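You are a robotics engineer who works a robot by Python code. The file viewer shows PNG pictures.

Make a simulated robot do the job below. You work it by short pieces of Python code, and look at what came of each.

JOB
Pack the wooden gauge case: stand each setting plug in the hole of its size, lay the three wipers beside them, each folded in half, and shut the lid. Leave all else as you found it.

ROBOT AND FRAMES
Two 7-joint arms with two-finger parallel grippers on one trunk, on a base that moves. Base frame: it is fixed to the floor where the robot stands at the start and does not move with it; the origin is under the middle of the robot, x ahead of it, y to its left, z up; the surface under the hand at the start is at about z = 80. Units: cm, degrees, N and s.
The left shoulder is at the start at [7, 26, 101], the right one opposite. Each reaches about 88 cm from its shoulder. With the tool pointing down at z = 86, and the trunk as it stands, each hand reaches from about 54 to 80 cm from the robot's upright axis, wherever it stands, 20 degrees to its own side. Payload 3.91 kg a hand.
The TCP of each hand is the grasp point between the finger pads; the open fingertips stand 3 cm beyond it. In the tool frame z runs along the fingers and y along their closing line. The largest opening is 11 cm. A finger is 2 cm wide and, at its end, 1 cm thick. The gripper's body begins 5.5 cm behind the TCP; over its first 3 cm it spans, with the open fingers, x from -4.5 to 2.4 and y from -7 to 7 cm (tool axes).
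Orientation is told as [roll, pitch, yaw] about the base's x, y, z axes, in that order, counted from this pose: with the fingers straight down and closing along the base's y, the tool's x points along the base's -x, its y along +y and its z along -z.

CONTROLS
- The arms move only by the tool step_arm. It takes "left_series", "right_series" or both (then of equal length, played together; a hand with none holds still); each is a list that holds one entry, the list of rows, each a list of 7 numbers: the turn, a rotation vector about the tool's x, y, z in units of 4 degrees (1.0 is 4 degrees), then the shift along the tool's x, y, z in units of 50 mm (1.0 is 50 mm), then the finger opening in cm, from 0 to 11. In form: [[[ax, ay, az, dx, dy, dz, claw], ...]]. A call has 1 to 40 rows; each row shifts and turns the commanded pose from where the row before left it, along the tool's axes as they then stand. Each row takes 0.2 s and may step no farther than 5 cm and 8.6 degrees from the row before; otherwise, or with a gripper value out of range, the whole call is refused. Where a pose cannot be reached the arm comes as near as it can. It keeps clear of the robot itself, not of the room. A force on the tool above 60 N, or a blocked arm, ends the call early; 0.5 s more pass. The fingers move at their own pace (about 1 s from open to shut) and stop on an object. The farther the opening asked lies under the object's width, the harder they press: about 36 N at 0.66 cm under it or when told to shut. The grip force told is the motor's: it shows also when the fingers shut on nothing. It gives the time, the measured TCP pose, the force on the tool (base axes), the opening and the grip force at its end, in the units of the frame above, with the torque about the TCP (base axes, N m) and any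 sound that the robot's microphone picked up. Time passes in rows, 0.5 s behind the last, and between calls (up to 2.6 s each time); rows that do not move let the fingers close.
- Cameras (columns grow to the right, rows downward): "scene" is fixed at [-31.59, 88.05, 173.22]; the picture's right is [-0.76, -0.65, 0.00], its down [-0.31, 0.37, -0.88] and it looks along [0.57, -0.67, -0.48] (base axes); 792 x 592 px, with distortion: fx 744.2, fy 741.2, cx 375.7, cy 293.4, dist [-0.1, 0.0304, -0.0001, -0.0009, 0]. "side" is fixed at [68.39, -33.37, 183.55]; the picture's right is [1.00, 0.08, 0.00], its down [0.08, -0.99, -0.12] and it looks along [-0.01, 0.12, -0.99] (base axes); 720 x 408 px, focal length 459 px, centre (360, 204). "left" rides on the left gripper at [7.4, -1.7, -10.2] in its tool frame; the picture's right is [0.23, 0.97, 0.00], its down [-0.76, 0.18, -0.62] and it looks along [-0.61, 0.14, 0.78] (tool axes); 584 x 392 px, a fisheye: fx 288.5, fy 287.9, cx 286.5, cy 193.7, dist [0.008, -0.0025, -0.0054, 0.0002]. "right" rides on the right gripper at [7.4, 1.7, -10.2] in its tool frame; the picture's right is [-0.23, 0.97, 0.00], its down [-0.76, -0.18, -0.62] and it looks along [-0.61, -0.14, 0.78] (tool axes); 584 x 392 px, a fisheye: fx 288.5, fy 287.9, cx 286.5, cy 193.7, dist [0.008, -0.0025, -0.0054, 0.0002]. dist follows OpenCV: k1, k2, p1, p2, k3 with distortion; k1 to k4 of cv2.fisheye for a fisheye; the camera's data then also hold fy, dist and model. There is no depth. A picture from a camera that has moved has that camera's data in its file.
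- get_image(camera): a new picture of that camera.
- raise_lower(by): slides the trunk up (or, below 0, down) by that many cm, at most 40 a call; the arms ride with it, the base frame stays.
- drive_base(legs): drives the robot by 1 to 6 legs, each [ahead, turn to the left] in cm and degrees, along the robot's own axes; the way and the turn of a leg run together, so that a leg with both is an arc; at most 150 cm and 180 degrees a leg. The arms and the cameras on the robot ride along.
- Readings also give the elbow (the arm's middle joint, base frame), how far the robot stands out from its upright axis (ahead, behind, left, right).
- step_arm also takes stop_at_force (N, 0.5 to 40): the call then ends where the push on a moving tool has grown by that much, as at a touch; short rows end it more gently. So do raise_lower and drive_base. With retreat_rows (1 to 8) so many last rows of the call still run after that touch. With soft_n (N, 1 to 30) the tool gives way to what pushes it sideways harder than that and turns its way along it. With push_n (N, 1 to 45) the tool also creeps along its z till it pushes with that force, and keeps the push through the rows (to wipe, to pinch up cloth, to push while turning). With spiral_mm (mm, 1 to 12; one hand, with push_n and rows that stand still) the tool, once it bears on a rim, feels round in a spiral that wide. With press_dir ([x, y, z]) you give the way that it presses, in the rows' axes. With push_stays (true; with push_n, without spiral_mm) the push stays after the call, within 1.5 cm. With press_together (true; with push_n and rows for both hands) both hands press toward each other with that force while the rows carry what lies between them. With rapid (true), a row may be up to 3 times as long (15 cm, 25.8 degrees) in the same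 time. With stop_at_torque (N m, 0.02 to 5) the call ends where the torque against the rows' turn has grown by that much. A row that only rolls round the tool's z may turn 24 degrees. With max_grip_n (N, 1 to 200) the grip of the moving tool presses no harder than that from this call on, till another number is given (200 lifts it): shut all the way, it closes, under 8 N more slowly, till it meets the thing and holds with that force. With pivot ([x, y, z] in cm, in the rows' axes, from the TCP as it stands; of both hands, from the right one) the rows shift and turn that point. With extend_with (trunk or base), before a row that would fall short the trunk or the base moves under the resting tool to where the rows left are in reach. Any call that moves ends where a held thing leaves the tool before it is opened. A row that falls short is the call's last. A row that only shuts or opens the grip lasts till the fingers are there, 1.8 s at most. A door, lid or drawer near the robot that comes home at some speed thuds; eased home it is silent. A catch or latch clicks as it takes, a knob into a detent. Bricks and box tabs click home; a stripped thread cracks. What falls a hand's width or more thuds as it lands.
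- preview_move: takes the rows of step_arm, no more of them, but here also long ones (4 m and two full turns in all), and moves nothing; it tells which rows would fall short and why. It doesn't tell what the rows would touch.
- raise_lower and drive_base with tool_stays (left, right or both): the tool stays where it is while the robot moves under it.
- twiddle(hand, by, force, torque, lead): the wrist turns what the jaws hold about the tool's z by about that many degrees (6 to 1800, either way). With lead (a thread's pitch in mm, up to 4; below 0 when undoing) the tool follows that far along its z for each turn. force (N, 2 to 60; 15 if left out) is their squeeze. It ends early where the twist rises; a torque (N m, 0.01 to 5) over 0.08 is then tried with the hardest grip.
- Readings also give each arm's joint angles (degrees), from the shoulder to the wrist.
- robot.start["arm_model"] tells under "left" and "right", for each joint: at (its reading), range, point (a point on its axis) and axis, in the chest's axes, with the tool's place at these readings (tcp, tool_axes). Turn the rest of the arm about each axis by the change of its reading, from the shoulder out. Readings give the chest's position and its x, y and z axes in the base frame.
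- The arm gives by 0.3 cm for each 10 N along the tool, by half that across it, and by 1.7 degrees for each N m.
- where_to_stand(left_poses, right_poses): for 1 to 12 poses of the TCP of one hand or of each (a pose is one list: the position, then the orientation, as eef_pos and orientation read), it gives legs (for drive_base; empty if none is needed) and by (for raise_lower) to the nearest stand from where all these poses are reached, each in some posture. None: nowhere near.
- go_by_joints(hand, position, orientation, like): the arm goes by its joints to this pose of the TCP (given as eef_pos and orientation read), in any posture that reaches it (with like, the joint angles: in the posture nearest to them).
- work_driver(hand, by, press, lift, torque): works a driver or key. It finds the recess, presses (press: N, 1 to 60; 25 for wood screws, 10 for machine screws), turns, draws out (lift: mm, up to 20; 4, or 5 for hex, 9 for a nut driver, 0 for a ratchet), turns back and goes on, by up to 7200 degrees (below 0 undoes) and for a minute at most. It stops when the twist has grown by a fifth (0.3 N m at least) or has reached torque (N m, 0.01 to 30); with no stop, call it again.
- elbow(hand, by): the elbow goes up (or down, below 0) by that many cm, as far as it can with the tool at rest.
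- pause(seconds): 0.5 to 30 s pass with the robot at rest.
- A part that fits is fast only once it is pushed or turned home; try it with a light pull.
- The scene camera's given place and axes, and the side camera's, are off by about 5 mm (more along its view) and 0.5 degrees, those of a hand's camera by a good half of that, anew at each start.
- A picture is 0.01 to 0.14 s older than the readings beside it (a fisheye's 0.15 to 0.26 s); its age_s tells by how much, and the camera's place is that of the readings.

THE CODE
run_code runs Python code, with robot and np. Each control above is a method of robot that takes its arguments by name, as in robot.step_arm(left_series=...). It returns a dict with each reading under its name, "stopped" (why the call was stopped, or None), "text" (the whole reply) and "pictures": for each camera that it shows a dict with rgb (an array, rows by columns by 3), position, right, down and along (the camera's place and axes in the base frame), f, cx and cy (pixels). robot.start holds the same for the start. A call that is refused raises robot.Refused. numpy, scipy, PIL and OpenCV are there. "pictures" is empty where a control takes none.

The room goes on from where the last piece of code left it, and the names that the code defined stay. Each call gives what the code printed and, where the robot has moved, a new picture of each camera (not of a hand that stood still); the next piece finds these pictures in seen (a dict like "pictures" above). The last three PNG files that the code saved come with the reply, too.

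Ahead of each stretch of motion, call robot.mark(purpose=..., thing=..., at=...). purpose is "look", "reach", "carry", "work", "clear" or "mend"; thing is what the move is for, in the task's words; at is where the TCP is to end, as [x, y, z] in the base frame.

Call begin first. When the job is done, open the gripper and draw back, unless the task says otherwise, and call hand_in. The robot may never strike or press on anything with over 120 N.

Request:
begin()

```text
The code runs in /workdir/runs/start0.
t: 0.0
left_eef_pos: [60.07, 19.94, 106.78]
left_orientation: [0.0, 0.0, 0.0]
left_contact_force: [0.0, 0.0, 0.0]
left_torque: [0.0, 0.0, 0.0]
left_gripper_width: 10.98
left_finger_force: 0.0
left_joint angles: [136.6, -1.2, -146.7, 53.8, -83.6, 68.5, 123.1]
left_elbow: [34.9, 23.5, 126.7]
right_eef_pos: [54.37, -30.57, 106.8]
right_orientation: [0.0, 0.0, 0.1]
right_contact_force: [0.0, 0.0, 0.0]
right_torque: [0.0, 0.0, 0.0]
right_gripper_width: 10.98
right_finger_force: 0.0
right_joint angles: [145.9, 18.7, -140.8, 77.8, -80.3, 55.4, 129.2]
right_elbow: [29.4, -36.3, 129.9]
trunk travel left (down, up): [-52.0, 42.0]
robot x, y, heading: [0.14, 0.25, 0.1]
stands out: [65.0, 28.0, 33.0, 44.0]
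chest position: [0.02, -0.01, 101.02]
chest axes: [[1.0, 0.0, -0.0002], [0.0, 1.0, 0.0001], [0.0002, -0.0001, 1.0]]
at 0 s; pictures: scene, right, left, side
```

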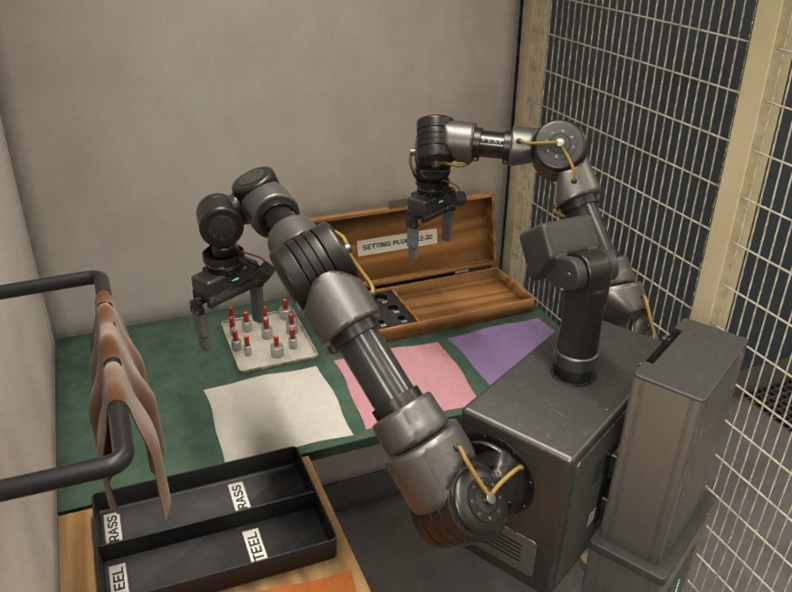

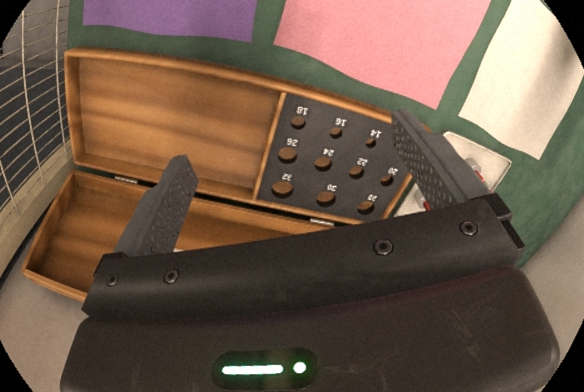

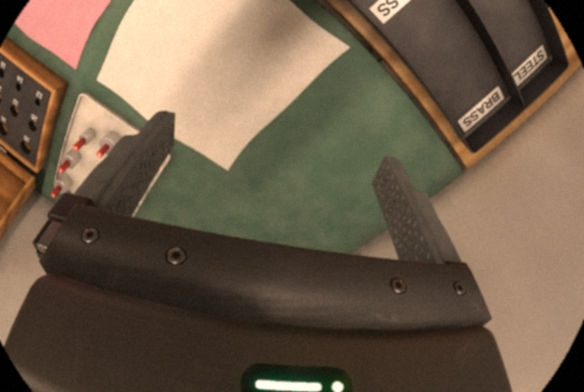

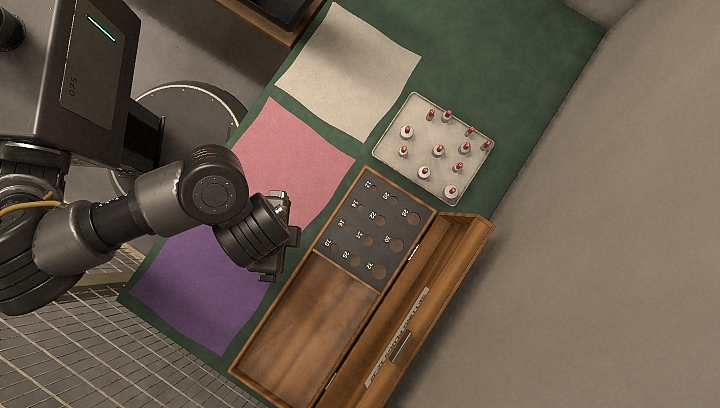

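```python
import cv2, json
from PIL import Image
S=robot.start
print(S.keys())
for k,p in S['pictures'].items():
    print(k,{a:(b if a!='rgb' else b.shape) for a,b in p.items()})
print(S['arm_model'])
def crop(p,x0,y0,x1,y1,s,name):
    im=p['rgb'] if isinstance(p,dict) else p
    c=im[y0:y1,x0:x1]
    c=cv2.resize(c,None,fx=s,fy=s,interpolation=cv2.INTER_CUBIC)
    Image.fromarray(c).save(name)
P0=S['pictures']
crop(P0['side'],360,80,510,220,7,'a.png')
crop(P0['side'],210,150,510,408,4,'b.png')
crop(P0['scene'],190,180,570,470,3,'c.png')
```

```text
dict_keys(['stopped', 'text', 't', 'left_eef_pos', 'left_orientation', 'left_contact_force', 'left_torque', 'left_gripper_width', 'left_finger_force', 'left_joint angles', 'left_elbow', 'right_eef_pos', 'right_orientation', 'right_contact_force', 'right_torque', 'right_gripper_width', 'right_finger_force', 'right_joint angles', 'right_elbow', 'trunk travel left (down, up)', 'robot x, y, heading', 'stands out', 'chest position', 'chest axes', 'pictures', 'arm_model'])
scene {'position': array([-31.59,  88.05, 173.22]), 'right': array([-0.7616, -0.648 ,  0.    ]), 'down': array([-0.3129,  0.3677, -0.8757]), 'along': array([ 0.5675, -0.6669, -0.4829]), 'f': 744.2, 'cx': 375.7, 'cy': 293.4, 'fy': 741.2, 'dist': array([-0.1   ,  0.0304, -0.0001, -0.0009,  0.    ]), 'model': 'radial', 'age_s': 0.035, 'rgb': (592, 792, 3)}
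right {'position': array([ 47.02, -28.84, 117.04]), 'right': array([ 0.2259,  0.9741, -0.0014]), 'down': array([ 0.761 , -0.1757,  0.6246]), 'along': array([ 0.6082, -0.1421, -0.781 ]), 'f': 288.5, 'cx': 286.5, 'cy': 193.7, 'fy': 287.9, 'dist': array([ 0.008 , -0.0025, -0.0054,  0.0002]), 'model': 'fisheye', 'age_s': 0.173, 'rgb': (392, 584, 3)}
left {'position': array([ 52.73,  18.18, 117.12]), 'right': array([-0.2277,  0.9738, -0.0017]), 'down': array([0.7608, 0.1789, 0.6238]), 'along': array([ 0.6077,  0.1407, -0.7816]), 'f': 288.5, 'cx': 286.5, 'cy': 193.7, 'fy': 287.9, 'dist': array([ 0.008 , -0.0025, -0.0054,  0.0002]), 'model': 'fisheye', 'age_s': 0.209, 'rgb': (392, 584, 3)}
side {'position': array([ 68.39, -33.37, 183.55]), 'right': array([0.9968, 0.0803, 0.    ]), 'down': array([ 0.0797, -0.9891, -0.1242]), 'along': array([-0.01  ,  0.1238, -0.9923]), 'f': 458.9, 'cx': 360.0, 'cy': 204.0, 'age_s': 0.038, 'rgb': (408, 720, 3)}
{'left': {'at': [136.59, -1.21, -146.69, 53.76, -83.64, 68.46, 123.05], 'range': [[-66.0, 170.0], [-23.0, 147.0], [-147.0, 147.0], [2.0, 144.0], [-84.0, 84.0], [-115.0, 115.0], [-172.0, 172.0]], 'point': [[6.98, 18.79, 0.01], [6.98, 26.02, 0.01], [14.78, 25.78, 8.25], [34.83, 23.52, 25.69], [56.09, 13.91, 27.63], [60.03, 19.95, 24.79], [60.03, 19.95, 19.29]], 'axis': [[0.0, -1.0, 0.0001], [-0.7265, 0.0, 0.6871], [-0.687, 0.0211, -0.7264], [0.4112, 0.8355, -0.3646], [-0.1998, -0.3076, -0.9303], [-0.8384, 0.5451, -0.0002], [-0.0004, -0.0003, 1.0]], 'slides': [False, False, False, False, False, False, False], 'tcp': [60.03, 19.96, 5.79], 'tool_axes': [[-1.0, -0.0004, -0.0004], [-0.0004, 1.0, 0.0003], [0.0004, 0.0003, -1.0]]}, 'right': {'at': [145.89, 18.68, -140.8, 77.78, -80.32, 55.38, 129.24], 'range': [[-66.0, 170.0], [-23.0, 147.0], [-147.0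, 147.0], [2.0, 144.0], [-84.0, 84.0], [-115.0, 115.0], [-172.0, 172.0]], 'point': [[6.98, -18.77, 0.01], [6.98, -26.01, 0.01], [13.01, -29.64, 8.92], [29.42, -36.27, 28.87], [50.27, -25.62, 29.22], [54.32, -30.56, 24.82], [54.32, -30.56, 19.32]], 'axis': [[0.0, -1.0, 0.0001], [0.8281, 0.0, -0.5606], [0.5311, -0.3202, 0.7845], [-0.3843, 0.7342, 0.5598], [0.3593, -0.4396, 0.8232], [0.7738, 0.6334, 0.0006], [0.0007, 0.0, -1.0]], 'slides': [False, False, False, False, False, False, False], 'tcp': [54.33, -30.56, 5.82], 'tool_axes': [[-1.0, -0.0012, -0.0007], [-0.0012, 1.0, 0.0], [0.0007, 0.0, -1.0]]}}
at 0 s; pictures: a.png, b.png, c.png
```

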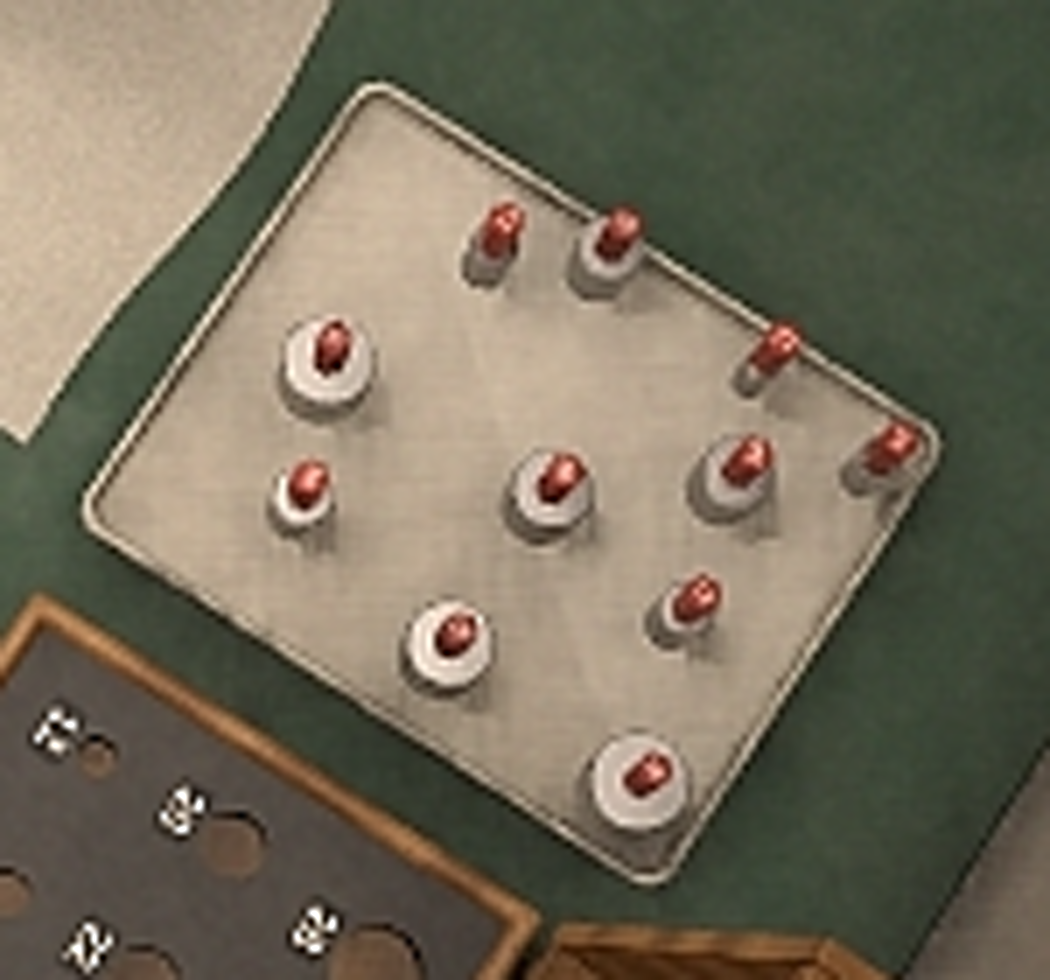

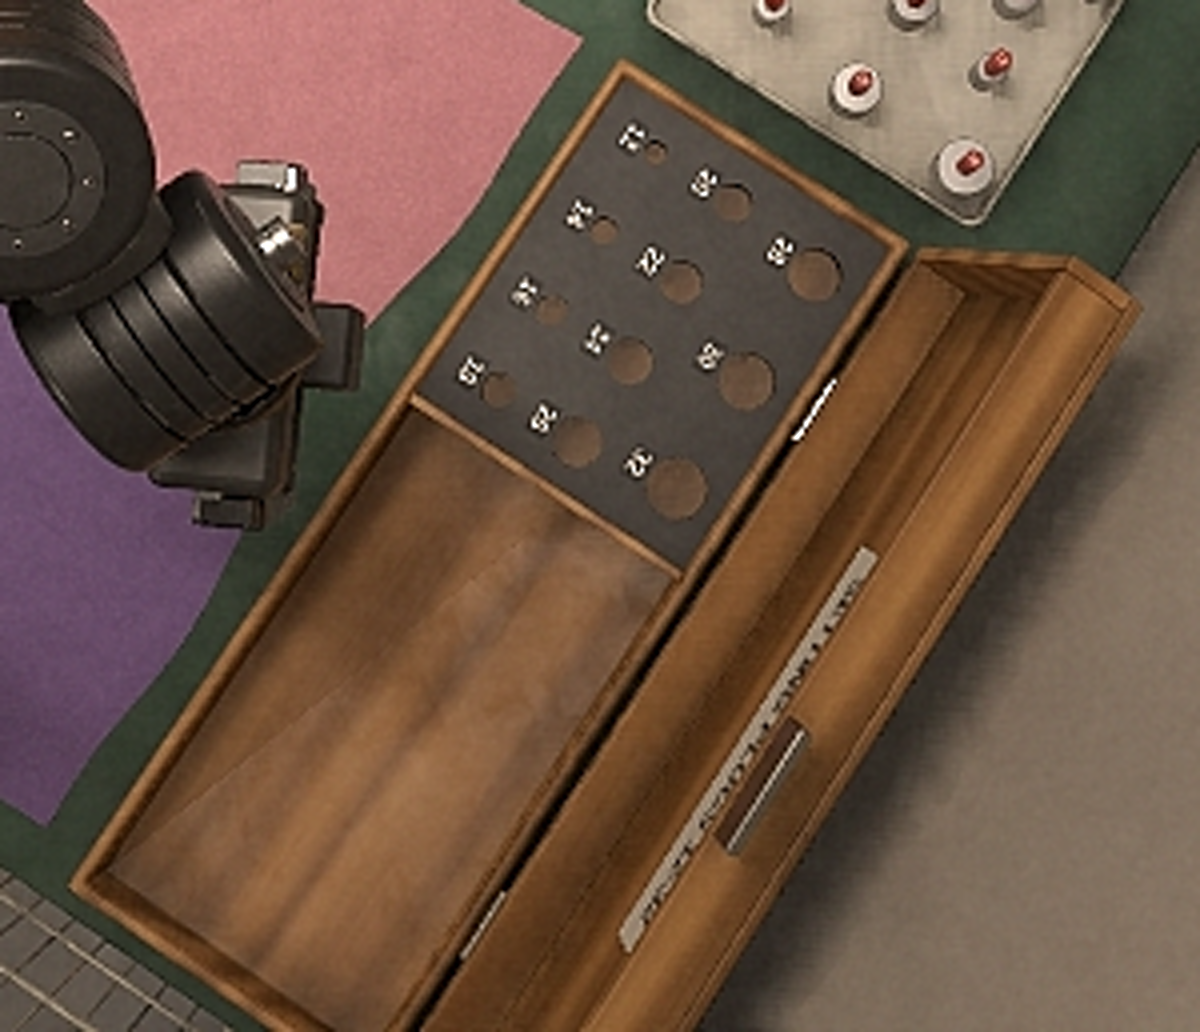

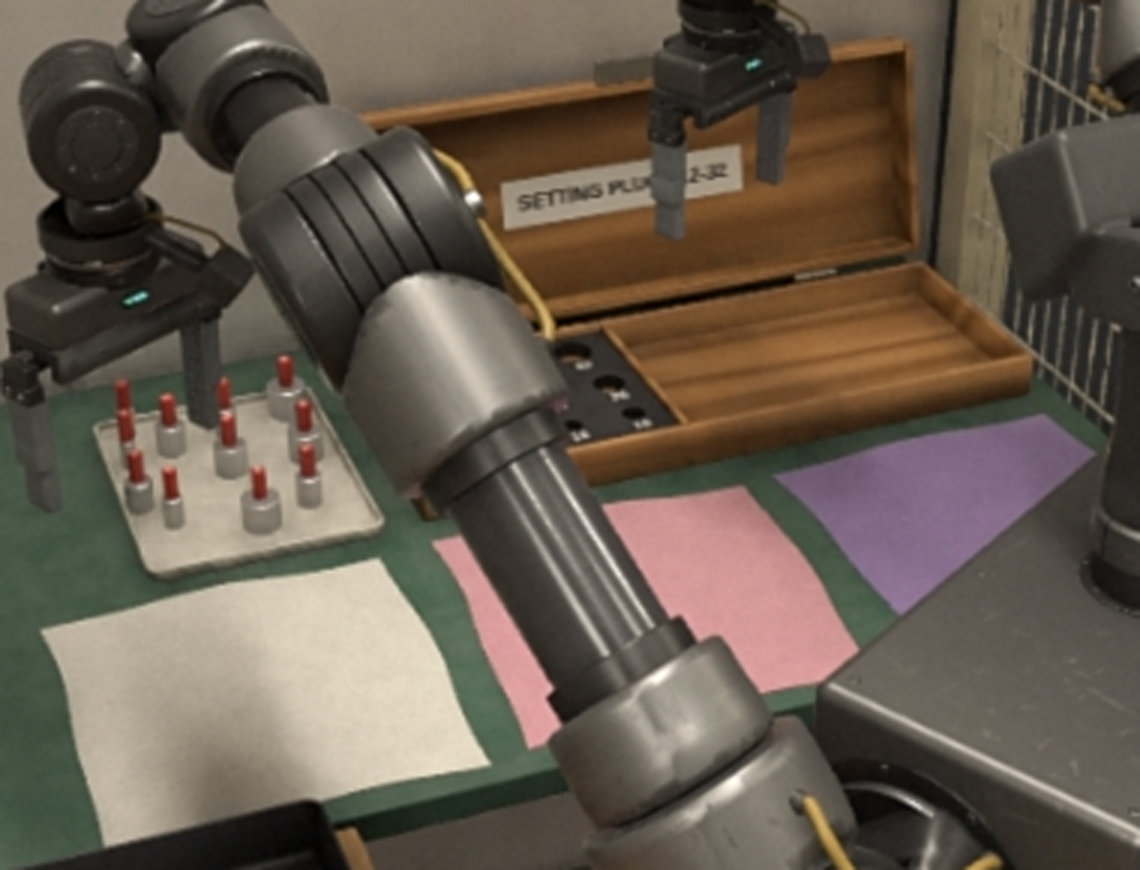

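```python
from scipy.spatial.transform import Rotation as Rot
from scipy.optimize import least_squares
np.set_printoptions(precision=3,suppress=True,linewidth=160)
def camR(p):
    R=np.array([p['right'],p['down'],p['along']],float)
    u,s,vt=np.linalg.svd(R); return u@vt
def proj(p,X):
    X=np.atleast_2d(np.array(X,float)); Y=(X-p['position'])@camR(p).T
    fx=p['f']; fy=p.get('fy',fx); m=p.get('model')
    if m=='fisheye':
        r=np.hypot(Y[:,0],Y[:,1]); th=np.arctan2(r,Y[:,2]); k=p['dist']
        td=th*(1+k[0]*th**2+k[1]*th**4+k[2]*th**6+k[3]*th**8)
        s=td/np.maximum(r,1e-9); x=Y[:,0]*s; y=Y[:,1]*s
    else:
        x=Y[:,0]/Y[:,2]; y=Y[:,1]/Y[:,2]
        if m=='radial':
            k1,k2,p1,p2,k3=p['dist']; r2=x*x+y*y; d=1+k1*r2+k2*r2**2+k3*r2**3
            x,y=x*d+2*p1*x*y+p2*(r2+2*x*x), y*d+p1*(r2+2*y*y)+2*p2*x*y
    return np.c_[fx*x+p['cx'],fy*y+p['cy']]
def ray(p,uv):
    uv=np.atleast_2d(np.array(uv,float)); fx=p['f']; fy=p.get('fy',fx); m=p.get('model')
    x=(uv[:,0]-p['cx'])/fx; y=(uv[:,1]-p['cy'])/fy
    if m=='fisheye':
        td=np.hypot(x,y); th=td.copy(); k=p['dist']
        for i in range(20): th=td/(1+k[0]*th**2+k[1]*th**4+k[2]*th**6+k[3]*th**8)
        s=np.sin(th)/np.maximum(td,1e-9); D=np.c_[x*s,y*s,np.cos(th)]
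    else:
        if m=='radial':
            k1,k2,p1,p2,k3=p['dist']; x0,y0=x.copy(),y.copy()
            for i in range(20):
                r2=x*x+y*y; d=1+k1*r2+k2*r2**2+k3*r2**3
                x,y=(x0-2*p1*x*y-p2*(r2+2*x*x))/d,(y0-p1*(r2+2*y*y)-2*p2*x*y)/d
        D=np.c_[x,y,np.ones_like(x)]
    D=D@camR(p); return D/np.linalg.norm(D,axis=1)[:,None]
def onz(p,uv,z):
    D=ray(p,uv); o=np.array(p['position'],float); t=(z-o[2])/D[:,2]; return o+D*t[:,None]
def tri(obs):
    A=np.zeros((3,3)); b=np.zeros(3)
    for p,uv in obs:
        d=ray(p,uv)[0]; M=np.eye(3)-np.outer(d,d); A+=M; b+=M@p['position']
    X=np.linalg.solve(A,b)
    return X,[np.round(proj(p,X)[0]-uv,1) for p,uv in obs]
def avg(cam,n=8):
    ps=[robot.get_image(camera=cam)['pictures'][cam] for i in range(n)]
    p=dict(ps[-1]); p['rgbf']=np.mean([q['rgb'].astype(float) for q in ps],0); p['rgb']=np.clip(p['rgbf']+.5,0,255).astype(np.uint8); return p
r=robot.get_image(camera='side'); print(r['text'])
A0={c:avg(c,8) for c in ['side','scene','left','right']}
print(robot.get_image(camera='side')['text'])
def gcrop(p,x0,y0,x1,y1,s,name,step=10,pts=None,gain=1.0):
    im=p['rgb'] if isinstance(p,dict) else p
    c=cv2.resize(np.ascontiguousarray(im[y0:y1,x0:x1]),None,fx=s,fy=s,interpolation=cv2.INTER_CUBIC)
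    if gain!=1: c=np.clip(255*(c/255.)**(1/gain),0,255).astype(np.uint8)
    f=lambda v,o:int(round((v-o+.5)*s-.5))
    if step:
        for x in range((x0//step+1)*step,x1,step):
            cv2.line(c,(f(x,x0),0),(f(x,x0),8),(255,255,0),1); cv2.putText(c,str(x),(f(x,x0)-12,20),0,.38,(255,255,0),1)
        for y in range((y0//step+1)*step,y1,step):
            cv2.line(c,(0,f(y,y0)),(8,f(y,y0)),(255,255,0),1); cv2.putText(c,str(y),(10,f(y,y0)+4),0,.38,(255,255,0),1)
    if pts is not None:
        for u,v in pts:
            cv2.circle(c,(f(u,x0),f(v,y0)),1,(0,255,255),-1)
    Image.fromarray(c).save(name)
gcrop(A0['side'],380,90,500,210,9,'a.png')
gcrop(A0['scene'],215,290,325,380,10,'b.png')
gcrop(A0['right'],230,70,530,240,4,'c.png',step=20)
```

```text
taken
taken
at 0 s; pictures: a.png, b.png, c.png
```

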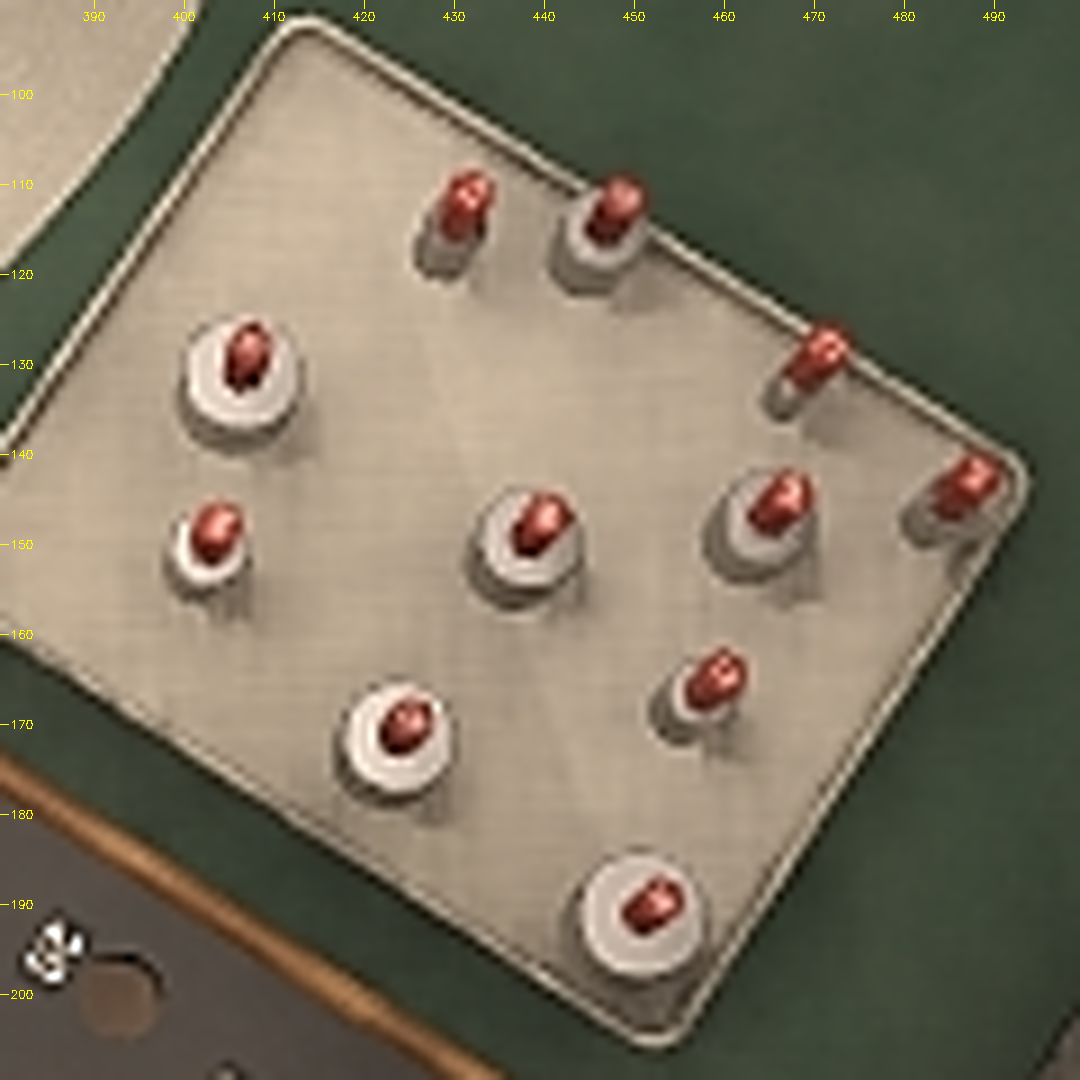

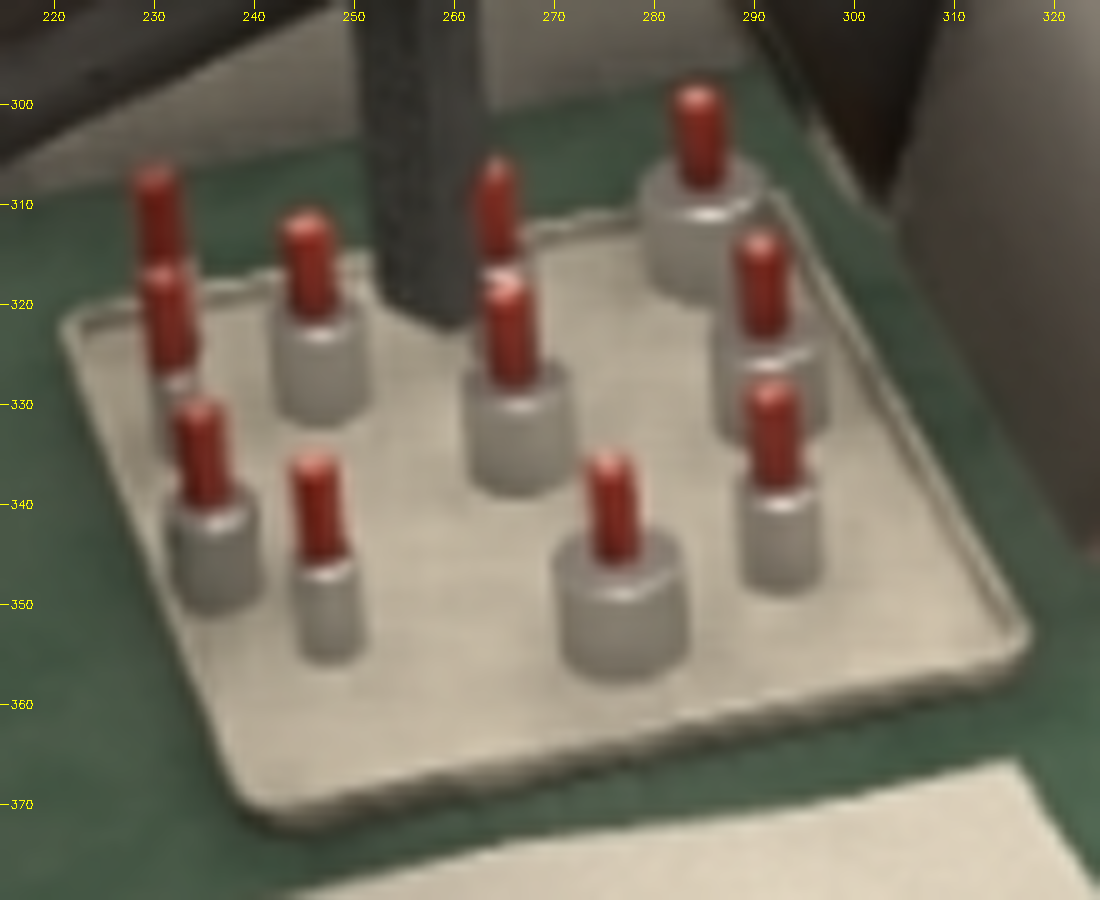

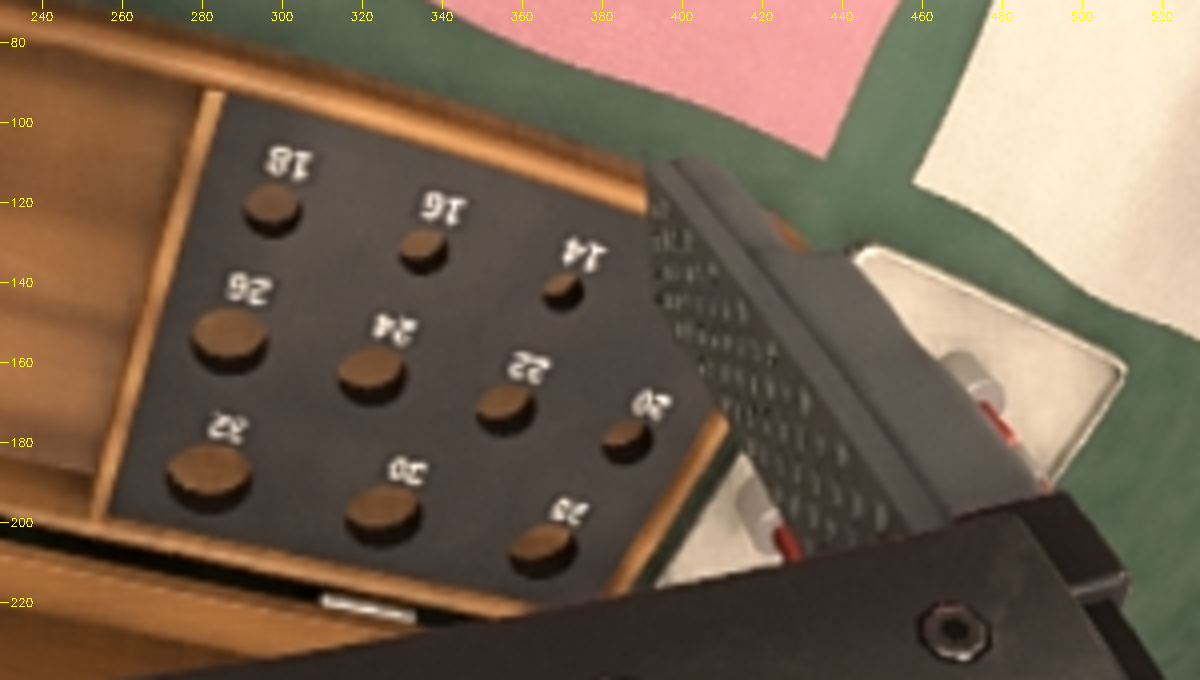

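```python
sd,sc,lf,rt=A0['side'],A0['scene'],A0['left'],A0['right']
tops={'A':((407.3,128),(275.5,336)),'B':((432,111),(246,336.3)),'C':((448.7,111.5),(234.3,330.5)),'D':((471.5,128),(230.7,317.2)),'E':((488,142.3),(230,307.3)),'F':((467.5,144.3),(245.3,312)),'G':((440.5,147),(265.3,318.7)),'H':((404,148),(291.8,328.8)),'I':((425,169.5),(290.6,313.8)),'J':((460,164.3),(264.2,306.5)),'K':((453,189.5),(284.3,299.3))}
for k,(a,b) in tops.items(): print(k,*tri([(sd,a),(sc,b)]))
gcrop(sd,110,0,430,400,3,'a.png',step=20)
gcrop(sc,300,180,570,420,4,'b.png',step=20)
gcrop(rt,0,0,584,392,2,'c.png',step=20)
```

```text
A [76.153 -3.741 85.425] [array([-1.3,  1. ]), array([-1.6, -0.3])]
B [81.284  0.523 85.33 ] [array([-1.6,  1.3]), array([-1.9, -0.5])]
C [84.988  0.699 85.439] [array([-1.4,  1.1]), array([-1.7, -0.5])]
D [90.205 -2.631 85.419] [array([-1.4,  1.1]), array([-1.6, -0.5])]
E [93.969 -5.557 85.396] [array([-1.5,  1.1]), array([-1.6, -0.5])]
F [89.48  -6.4   85.427] [array([-1.6,  1.2]), array([-1.8, -0.5])]
G [83.655 -7.44  85.351] [array([-1.5,  1.1]), array([-1.7, -0.4])]
H [75.719 -8.289 85.35 ] [array([-1.4,  1.1]), array([-1.7, -0.3])]
I [ 80.619 -12.691  85.445] [array([-1.3,  1. ]), array([-1.5, -0.3])]
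J [ 88.05  -11.01   85.436] [array([-1.8,  1.3]), array([-1.9, -0.5])]
K [ 86.917 -16.604  85.385] [array([-1.4,  1. ]), array([-1.5, -0.3])]
at 0 s; pictures: a.png, b.png, c.png
```

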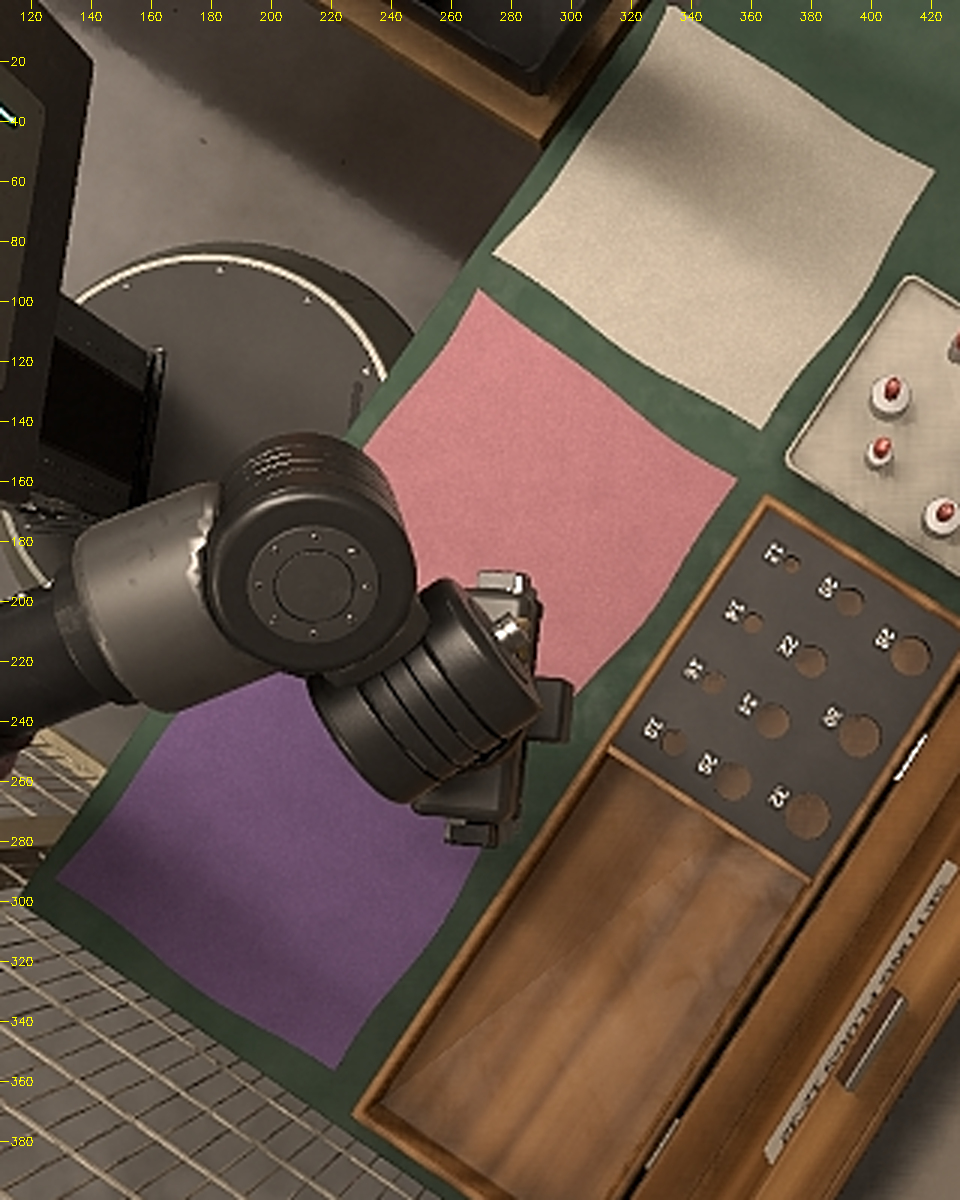

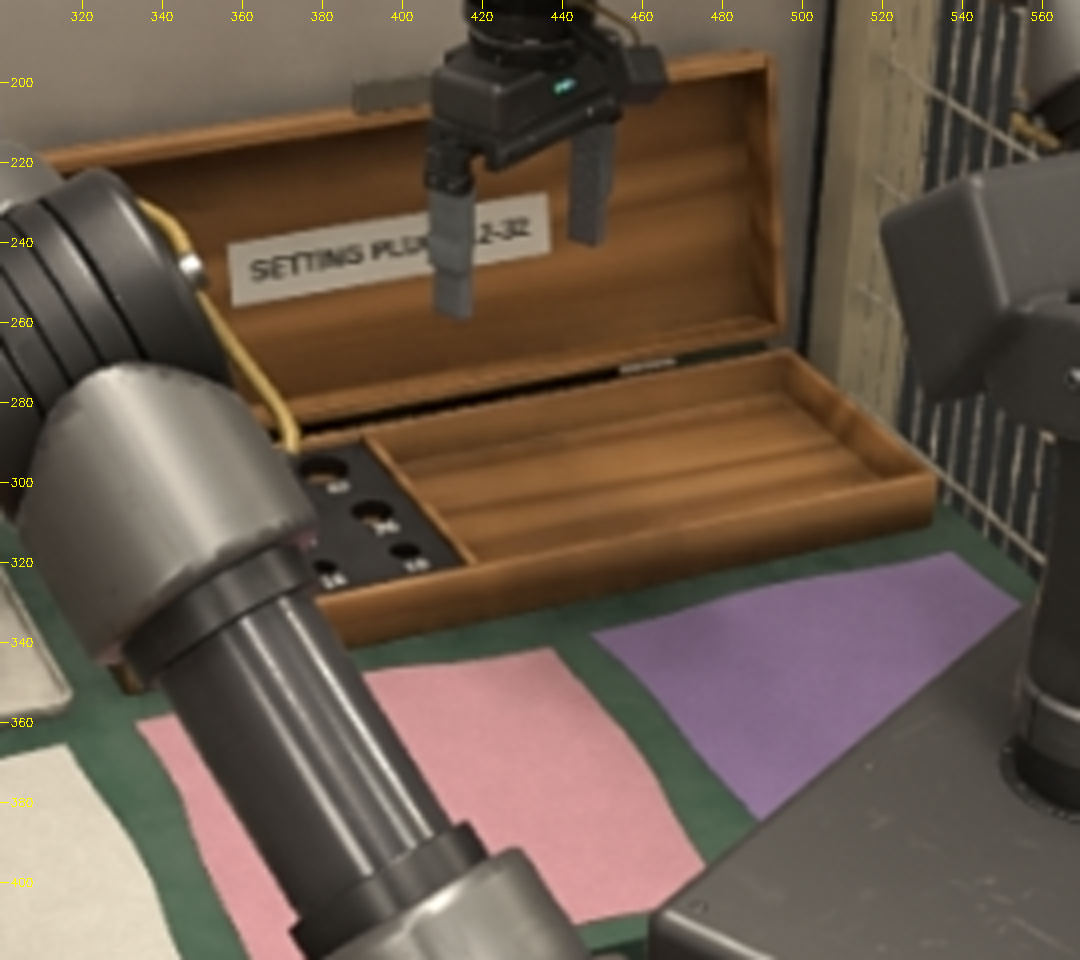

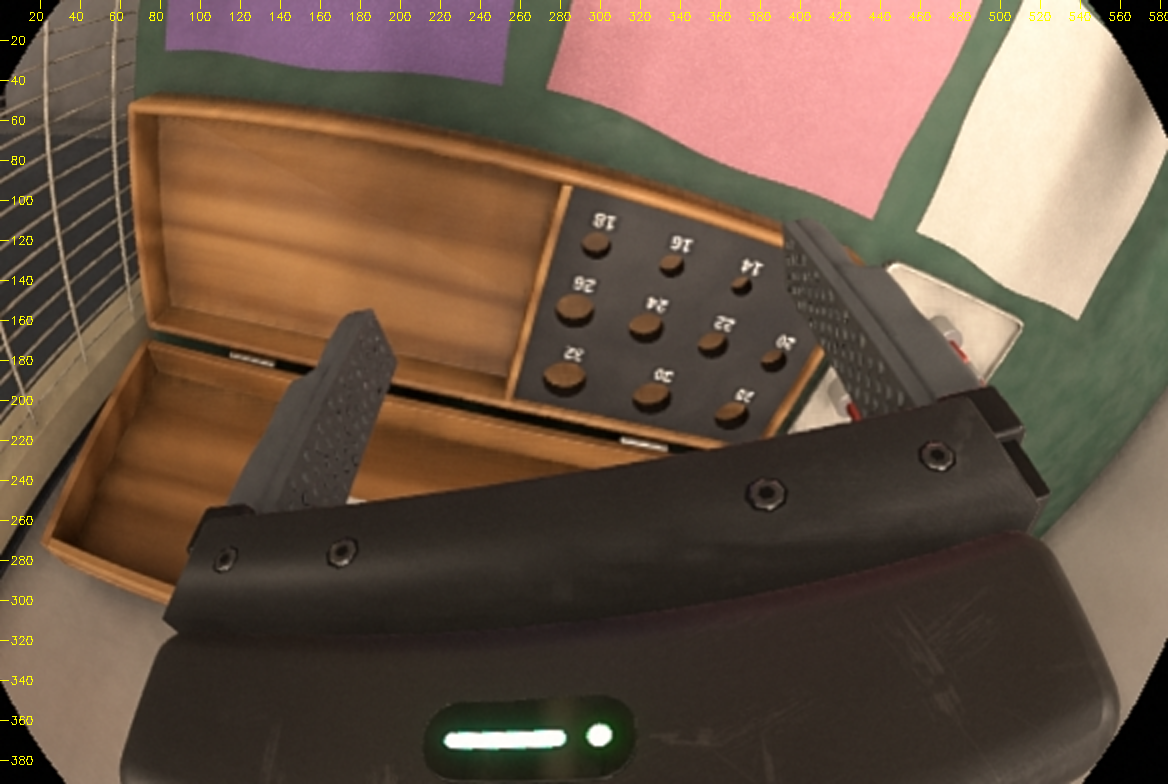

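```python
OBS={}
for k,(a,b) in tops.items(): OBS['top'+k]={'side':a,'scene':b}
OBS.update({
'wFL':{'side':(421.3,56.7),'scene':(203,390),'right':(539.2,159.7),'left':(228,170)},
'wFR':{'side':(363.7,143),'scene':(316.1,365.6),'right':(457.7,115.2),'left':(97,79)},
'wNR':{'side':(274,84.3),'scene':(353,434.3)},
'wNL':{'side':(332.3,1.0),'left':(350,47)},
'pFL':{'side':(355.7,159.7),'scene':(333.6,359.9),'right':(436.7,109.2),'left':(77,68)},
'pFR':{'scene':(437.9,341.6),'right':(273.2,44.2)},
'pNL':{'side':(269,95.7),'scene':(366,429)},
'uFL':{'scene':(447.4,338.1),'right':(251.2,42.2)},
'uFR':{'side':(221,356.3),'scene':(537.4,317.4),'right':(82.7,24.7)},
'cFR':{'side':(227.3,370.7),'scene':(533.4,297.6),'right':(64.2,51.2)},
'cBR':{'scene':(497,266.9),'right':(73.5,164)},
'h18':{'side':(334.4,246.9),'right':(297.6,122.1),'scene':(400.9,317.4)},
'h16':{'side':(347.6,227.1),'right':(335.4,132.4)},
'h14':{'side':(360.6,207.1),'right':(370.1,142.4)},
'h26':{'side':(354.1,259.9),'right':(287.1,154.6),'scene':(392.6,307.9)},
'h24':{'side':(367.4,239.6),'right':(322.6,163.4)},
'h22':{'side':(380.4,219.9),'right':(355.9,172.1)},
'h20':{'side':(393.4,199.9),'right':(386.4,179.9)},
'h32':{'side':(378.9,271.6),'right':(281.9,189.1),'scene':(380.3,297.1)},
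'h30':{'side':(396.1,244.6),'right':(325.4,198.6)},
'h28':{'side':(413.1,217.9),'right':(365.4,207.1)},
})
def adj(p,d):
    q=dict(p); R=Rot.from_rotvec(np.radians(d[3:6])).as_matrix()
    q['position']=np.array(p['position'])+d[:3]
    for k in('right','down','along'): q[k]=R@np.array(p[k])
    return q
cams=['side','scene','right','left']; sig={'side':(.5,.5),'scene':(.5,.5),'right':(.25,.3),'left':(.25,.3)}
names=list(OBS); X0=np.array([tri([(A0[c],uv) for c,uv in OBS[n].items()])[0] for n in names])
def res(x):
    C={c:adj(A0[c],x[6*i:6*i+6]) for i,c in enumerate(cams)}; X=x[24:].reshape(-1,3); r=[]
    for i,c in enumerate(cams): r+=list(x[6*i:6*i+3]/sig[c][0])+list(x[6*i+3:6*i+6]/sig[c][1])
    for n,P in zip(names,X):
        for c,uv in OBS[n].items(): r+=list((proj(C[c],P)[0]-uv)/.5)
    zt=X[[i for i,n in enumerate(names) if n[0] in 'wpu']][:,2]; r+=list((zt-zt.mean())/.1)
    zt=X[[i for i,n in enumerate(names) if n[0] in 'h']][:,2]; r+=list((zt-zt.mean())/.05)
    zt=X[[i for i,n in enumerate(names) if n[0] in 't']][:,2]; r+=list((zt-zt.mean())/.1)
    return np.array(r)
s=least_squares(res,np.r_[np.zeros(24),X0.ravel()],loss='soft_l1')
print(s.x[:24].reshape(4,6)); CD={c:s.x[6*i:6*i+6] for i,c in enumerate(cams)}
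C0={c:adj(A0[c],CD[c]) for c in cams}; PT=dict(zip(names,s.x[24:].reshape(-1,3)))
for n in names: print(n,PT[n],[(c,np.round(proj(C0[c],PT[n])[0]-uv,1)) for c,uv in OBS[n].items()])
```

```text
[[-0.225 -0.301 -0.182 -0.05   0.016  0.057]
 [ 0.179  0.074 -0.119  0.08  -0.207 -0.091]
 [ 0.023 -0.096  0.175 -0.021  0.068 -0.023]
 [-0.014  0.161 -0.075  0.042  0.135  0.268]]
topA [76.154 -3.927 85.505] [('side', array([ 0.2, -0.1])), ('scene', array([0.2, 0. ]))]
topB [81.257  0.343 85.476] [('side', array([-0.1, -0. ])), ('scene', array([-0.1, -0.2]))]
topC [84.974  0.518 85.518] [('side', array([ 0.1, -0. ])), ('scene', array([0.1, 0.1]))]
topD [90.177 -2.808 85.516] [('side', array([ 0.1, -0. ])), ('scene', array([0.1, 0.1]))]
topE [93.928 -5.729 85.512] [('side', array([ 0.1, -0. ])), ('scene', array([0.1, 0.1]))]
topF [89.459 -6.573 85.519] [('side', array([-0.1,  0.1])), ('scene', array([-0.1,  0.1]))]
topG [83.627 -7.615 85.488] [('side', array([-0., -0.])), ('scene', array([-0. , -0.1]))]
topH [75.71  -8.468 85.48 ] [('side', array([ 0. , -0.1])), ('scene', array([ 0.1, -0.1]))]
topI [ 80.614 -12.872  85.518] [('side', array([ 0.2, -0.1])), ('scene', array([0.2, 0.1]))]
topJ [ 88.042 -11.177  85.521] [('side', array([-0.2,  0.2])), ('scene', array([-0.3,  0. ]))]
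topK [ 86.888 -16.771  85.505] [('side', array([ 0., -0.])), ('scene', array([0.1, 0. ]))]
wFL [78.642 15.202 80.25 ] [('side', array([-0. , -0.2])), ('scene', array([-0. , -0.3])), ('right', array([-0.2,  0.2])), ('left', array([ 0.1, -0.2]))]
wFR [66.725 -6.771 80.251] [('side', array([-0.3,  0.2])), ('scene', array([ 0.1, -0.1])), ('right', array([0.1, 0.2])), ('left', array([ 0.2, -0. ]))]
wNR [44.755  5.596 80.273] [('side', array([ 0.1, -0. ])), ('scene', array([0.1, 0.1]))]
wNL [56.473 27.388 80.263] [('side', array([-0.1,  0.1])), ('left', array([0., 0.]))]
pFL [ 65.192 -10.672  80.287] [('side', array([-0.3, -0.5])), ('scene', array([-0.2,  0.5])), ('right', array([-0.4, -0. ])), ('left', array([-0.2,  0.2]))]
pFR [ 52.241 -31.928  80.237] [('scene', array([-1. , -0.3])), ('right', array([-0.1, -0.2]))]
pNL [43.888  2.756 80.271] [('side', array([ 0.1, -0. ])), ('scene', array([0.1, 0.1]))]
uFL [ 51.299 -34.511  80.261] [('scene', array([-0.7, -0. ])), ('right', array([-0.2, -0.2]))]
uFR [ 39.749 -56.623  80.252] [('side', array([0.4, 0. ])), ('scene', array([-0. , -0.1])), ('right', array([-0.1, -0.3]))]
cFR [ 42.331 -58.518  84.005] [('side', array([-0.1, -0.3])), ('scene', array([0.2, 0.2])), ('right', array([-0.1,  0.3]))]
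cBR [ 59.058 -68.568  83.343] [('scene', array([ 0.4, -0.2])), ('right', array([0.3, 0. ]))]
h18 [ 62.335 -31.1    83.204] [('side', array([0. , 0.1])), ('right', array([-0.,  0.])), ('scene', array([-0. ,  0.2]))]
h16 [ 64.835 -26.538  83.198] [('side', array([ 0. , -0.1])), ('right', array([-0.1, -0. ]))]
h14 [ 67.295 -21.975  83.196] [('side', array([-0.1,  0.2])), ('right', array([0.1, 0. ]))]
h26 [ 66.815 -33.515  83.19 ] [('side', array([-0.1, -0.1])), ('right', array([-0.,  0.])), ('scene', array([ 0. , -0.2]))]
h24 [ 69.323 -28.962  83.193] [('side', array([-0.2,  0.2])), ('right', array([0.1, 0.1]))]
h22 [ 71.834 -24.415  83.195] [('side', array([-0.1,  0.1])), ('right', array([0.1, 0.1]))]
h20 [ 74.313 -19.808  83.188] [('side', array([-0.3,  0.2])), ('right', array([0.2, 0.2]))]
h32 [ 72.432 -35.605  83.206] [('side', array([0.2, 0.1])), ('right', array([ 0. , -0.1])), ('scene', array([0.1, 0.1]))]
h30 [ 75.71  -29.521  83.204] [('side', array([0.2, 0.1])), ('right', array([ 0. , -0.2]))]
h28 [ 78.985 -23.4    83.201] [('side', array([0.1, 0.1])), ('right', array([ 0.1, -0.1]))]
at 0 s; pictures: none, as the robot has not moved
```

```python
TH=np.radians(-28.5); U=np.array([np.cos(TH),np.sin(TH),0]); V=np.array([-np.sin(TH),np.cos(TH),0]); Z=np.array([0,0,1.])
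def B(P): P=np.array(P,float); return np.stack([P@U,P@V,P[...,2]],-1)
def W(b): b=np.array(b,float); return b[...,0:1]*U+b[...,1:2]*V+b[...,2:3]*Z
def ortho(p,z,u0,u1,v0,v1,s,name=None,step=5,pts=None,gain=1):
    us=u1-(np.arange(int((u1-u0)*s))+.5)/s; vs=v1-(np.arange(int((v1-v0)*s))+.5)/s
    vv,uu=np.meshgrid(vs,us); X=W(np.stack([uu,vv,np.full_like(uu,z)],-1)).reshape(-1,3)
    m=proj(p,X).reshape(*uu.shape,2).astype(np.float32)
    c=cv2.remap(p['rgb'],m[...,0],m[...,1],cv2.INTER_CUBIC)
    if gain!=1: c=np.clip(255*(c/255.)**(1/gain),0,255).astype(np.uint8)
    raw=c.copy()
    if step:
        o=c.copy()
        for u in np.arange(np.ceil(u0/step)*step,u1,step):
            y=int((u1-u)*s); cv2.line(o,(0,y),(c.shape[1],y),(255,255,0),1); cv2.putText(c,'%g'%u,(2,y-2),0,.4,(255,255,0),1); cv2.putText(o,'%g'%u,(2,y-2),0,.4,(255,255,0),1)
        for v in np.arange(np.ceil(v0/step)*step,v1,step):
            x=int((v1-v)*s); cv2.line(o,(x,0),(x,c.shape[0]),(255,255,0),1); cv2.putText(c,'%g'%v,(x+2,12),0,.4,(255,255,0),1); cv2.putText(o,'%g'%v,(x+2,12),0,.4,(255,255,0),1)
        c=(c*.75+o*.25).astype(np.uint8)
    if pts is not None:
        for q in pts: cv2.circle(c,(int((v1-q[1])*s),int((u1-q[0])*s)),2,(0,255,255),-1)
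    if name: Image.fromarray(c).save(name)
    return c
for n in names: print(n,B(PT[n]))
ortho(C0['side'],80.25,10,110,-50,75,9,'a.png')
ortho(C0['side'],83.7,60,100,-36,26,18,'b.png',step=2)
gcrop(sc,0,0,792,592,1.6,'c.png',step=40,gain=1.4)
```

```text
topA [68.799 32.886 85.505]
topB [71.246 39.074 85.476]
topC [74.43  41.002 85.518]
topD [80.588 40.561 85.516]
topE [85.279 39.784 85.512]
topF [81.754 36.91  85.519]
topG [77.127 33.212 85.488]
topH [70.576 28.684 85.48 ]
topI [76.987 27.153 85.518]
topJ [82.706 32.187 85.521]
topK [84.361 26.72  85.505]
wFL [61.858 50.885 80.25 ]
wFR [61.87  25.888 80.251]
wNR [36.661 26.273 80.273]
wNL [36.561 51.016 80.263]
pFL [62.384 21.728 80.287]
pFR [61.145 -3.132 80.237]
pNL [37.254 23.363 80.271]
uFL [61.55  -5.851 80.261]
uFR [ 61.951 -30.795  80.252]
cFR [ 65.124 -31.228  84.005]
cBR [ 84.619 -32.078  83.343]
h18 [69.62   2.413 83.204]
h16 [69.642  7.614 83.198]
h14 [69.626 12.798 83.196]
h26 [74.71   2.428 83.19 ]
h24 [74.741  7.626 83.193]
h22 [74.779 12.82  83.195]
h20 [74.759 18.051 83.188]
h32 [80.644  3.272 83.206]
h30 [80.622 10.183 83.204]
h28 [80.579 17.124 83.201]
at 0 s; pictures: a.png, b.png, c.png
```

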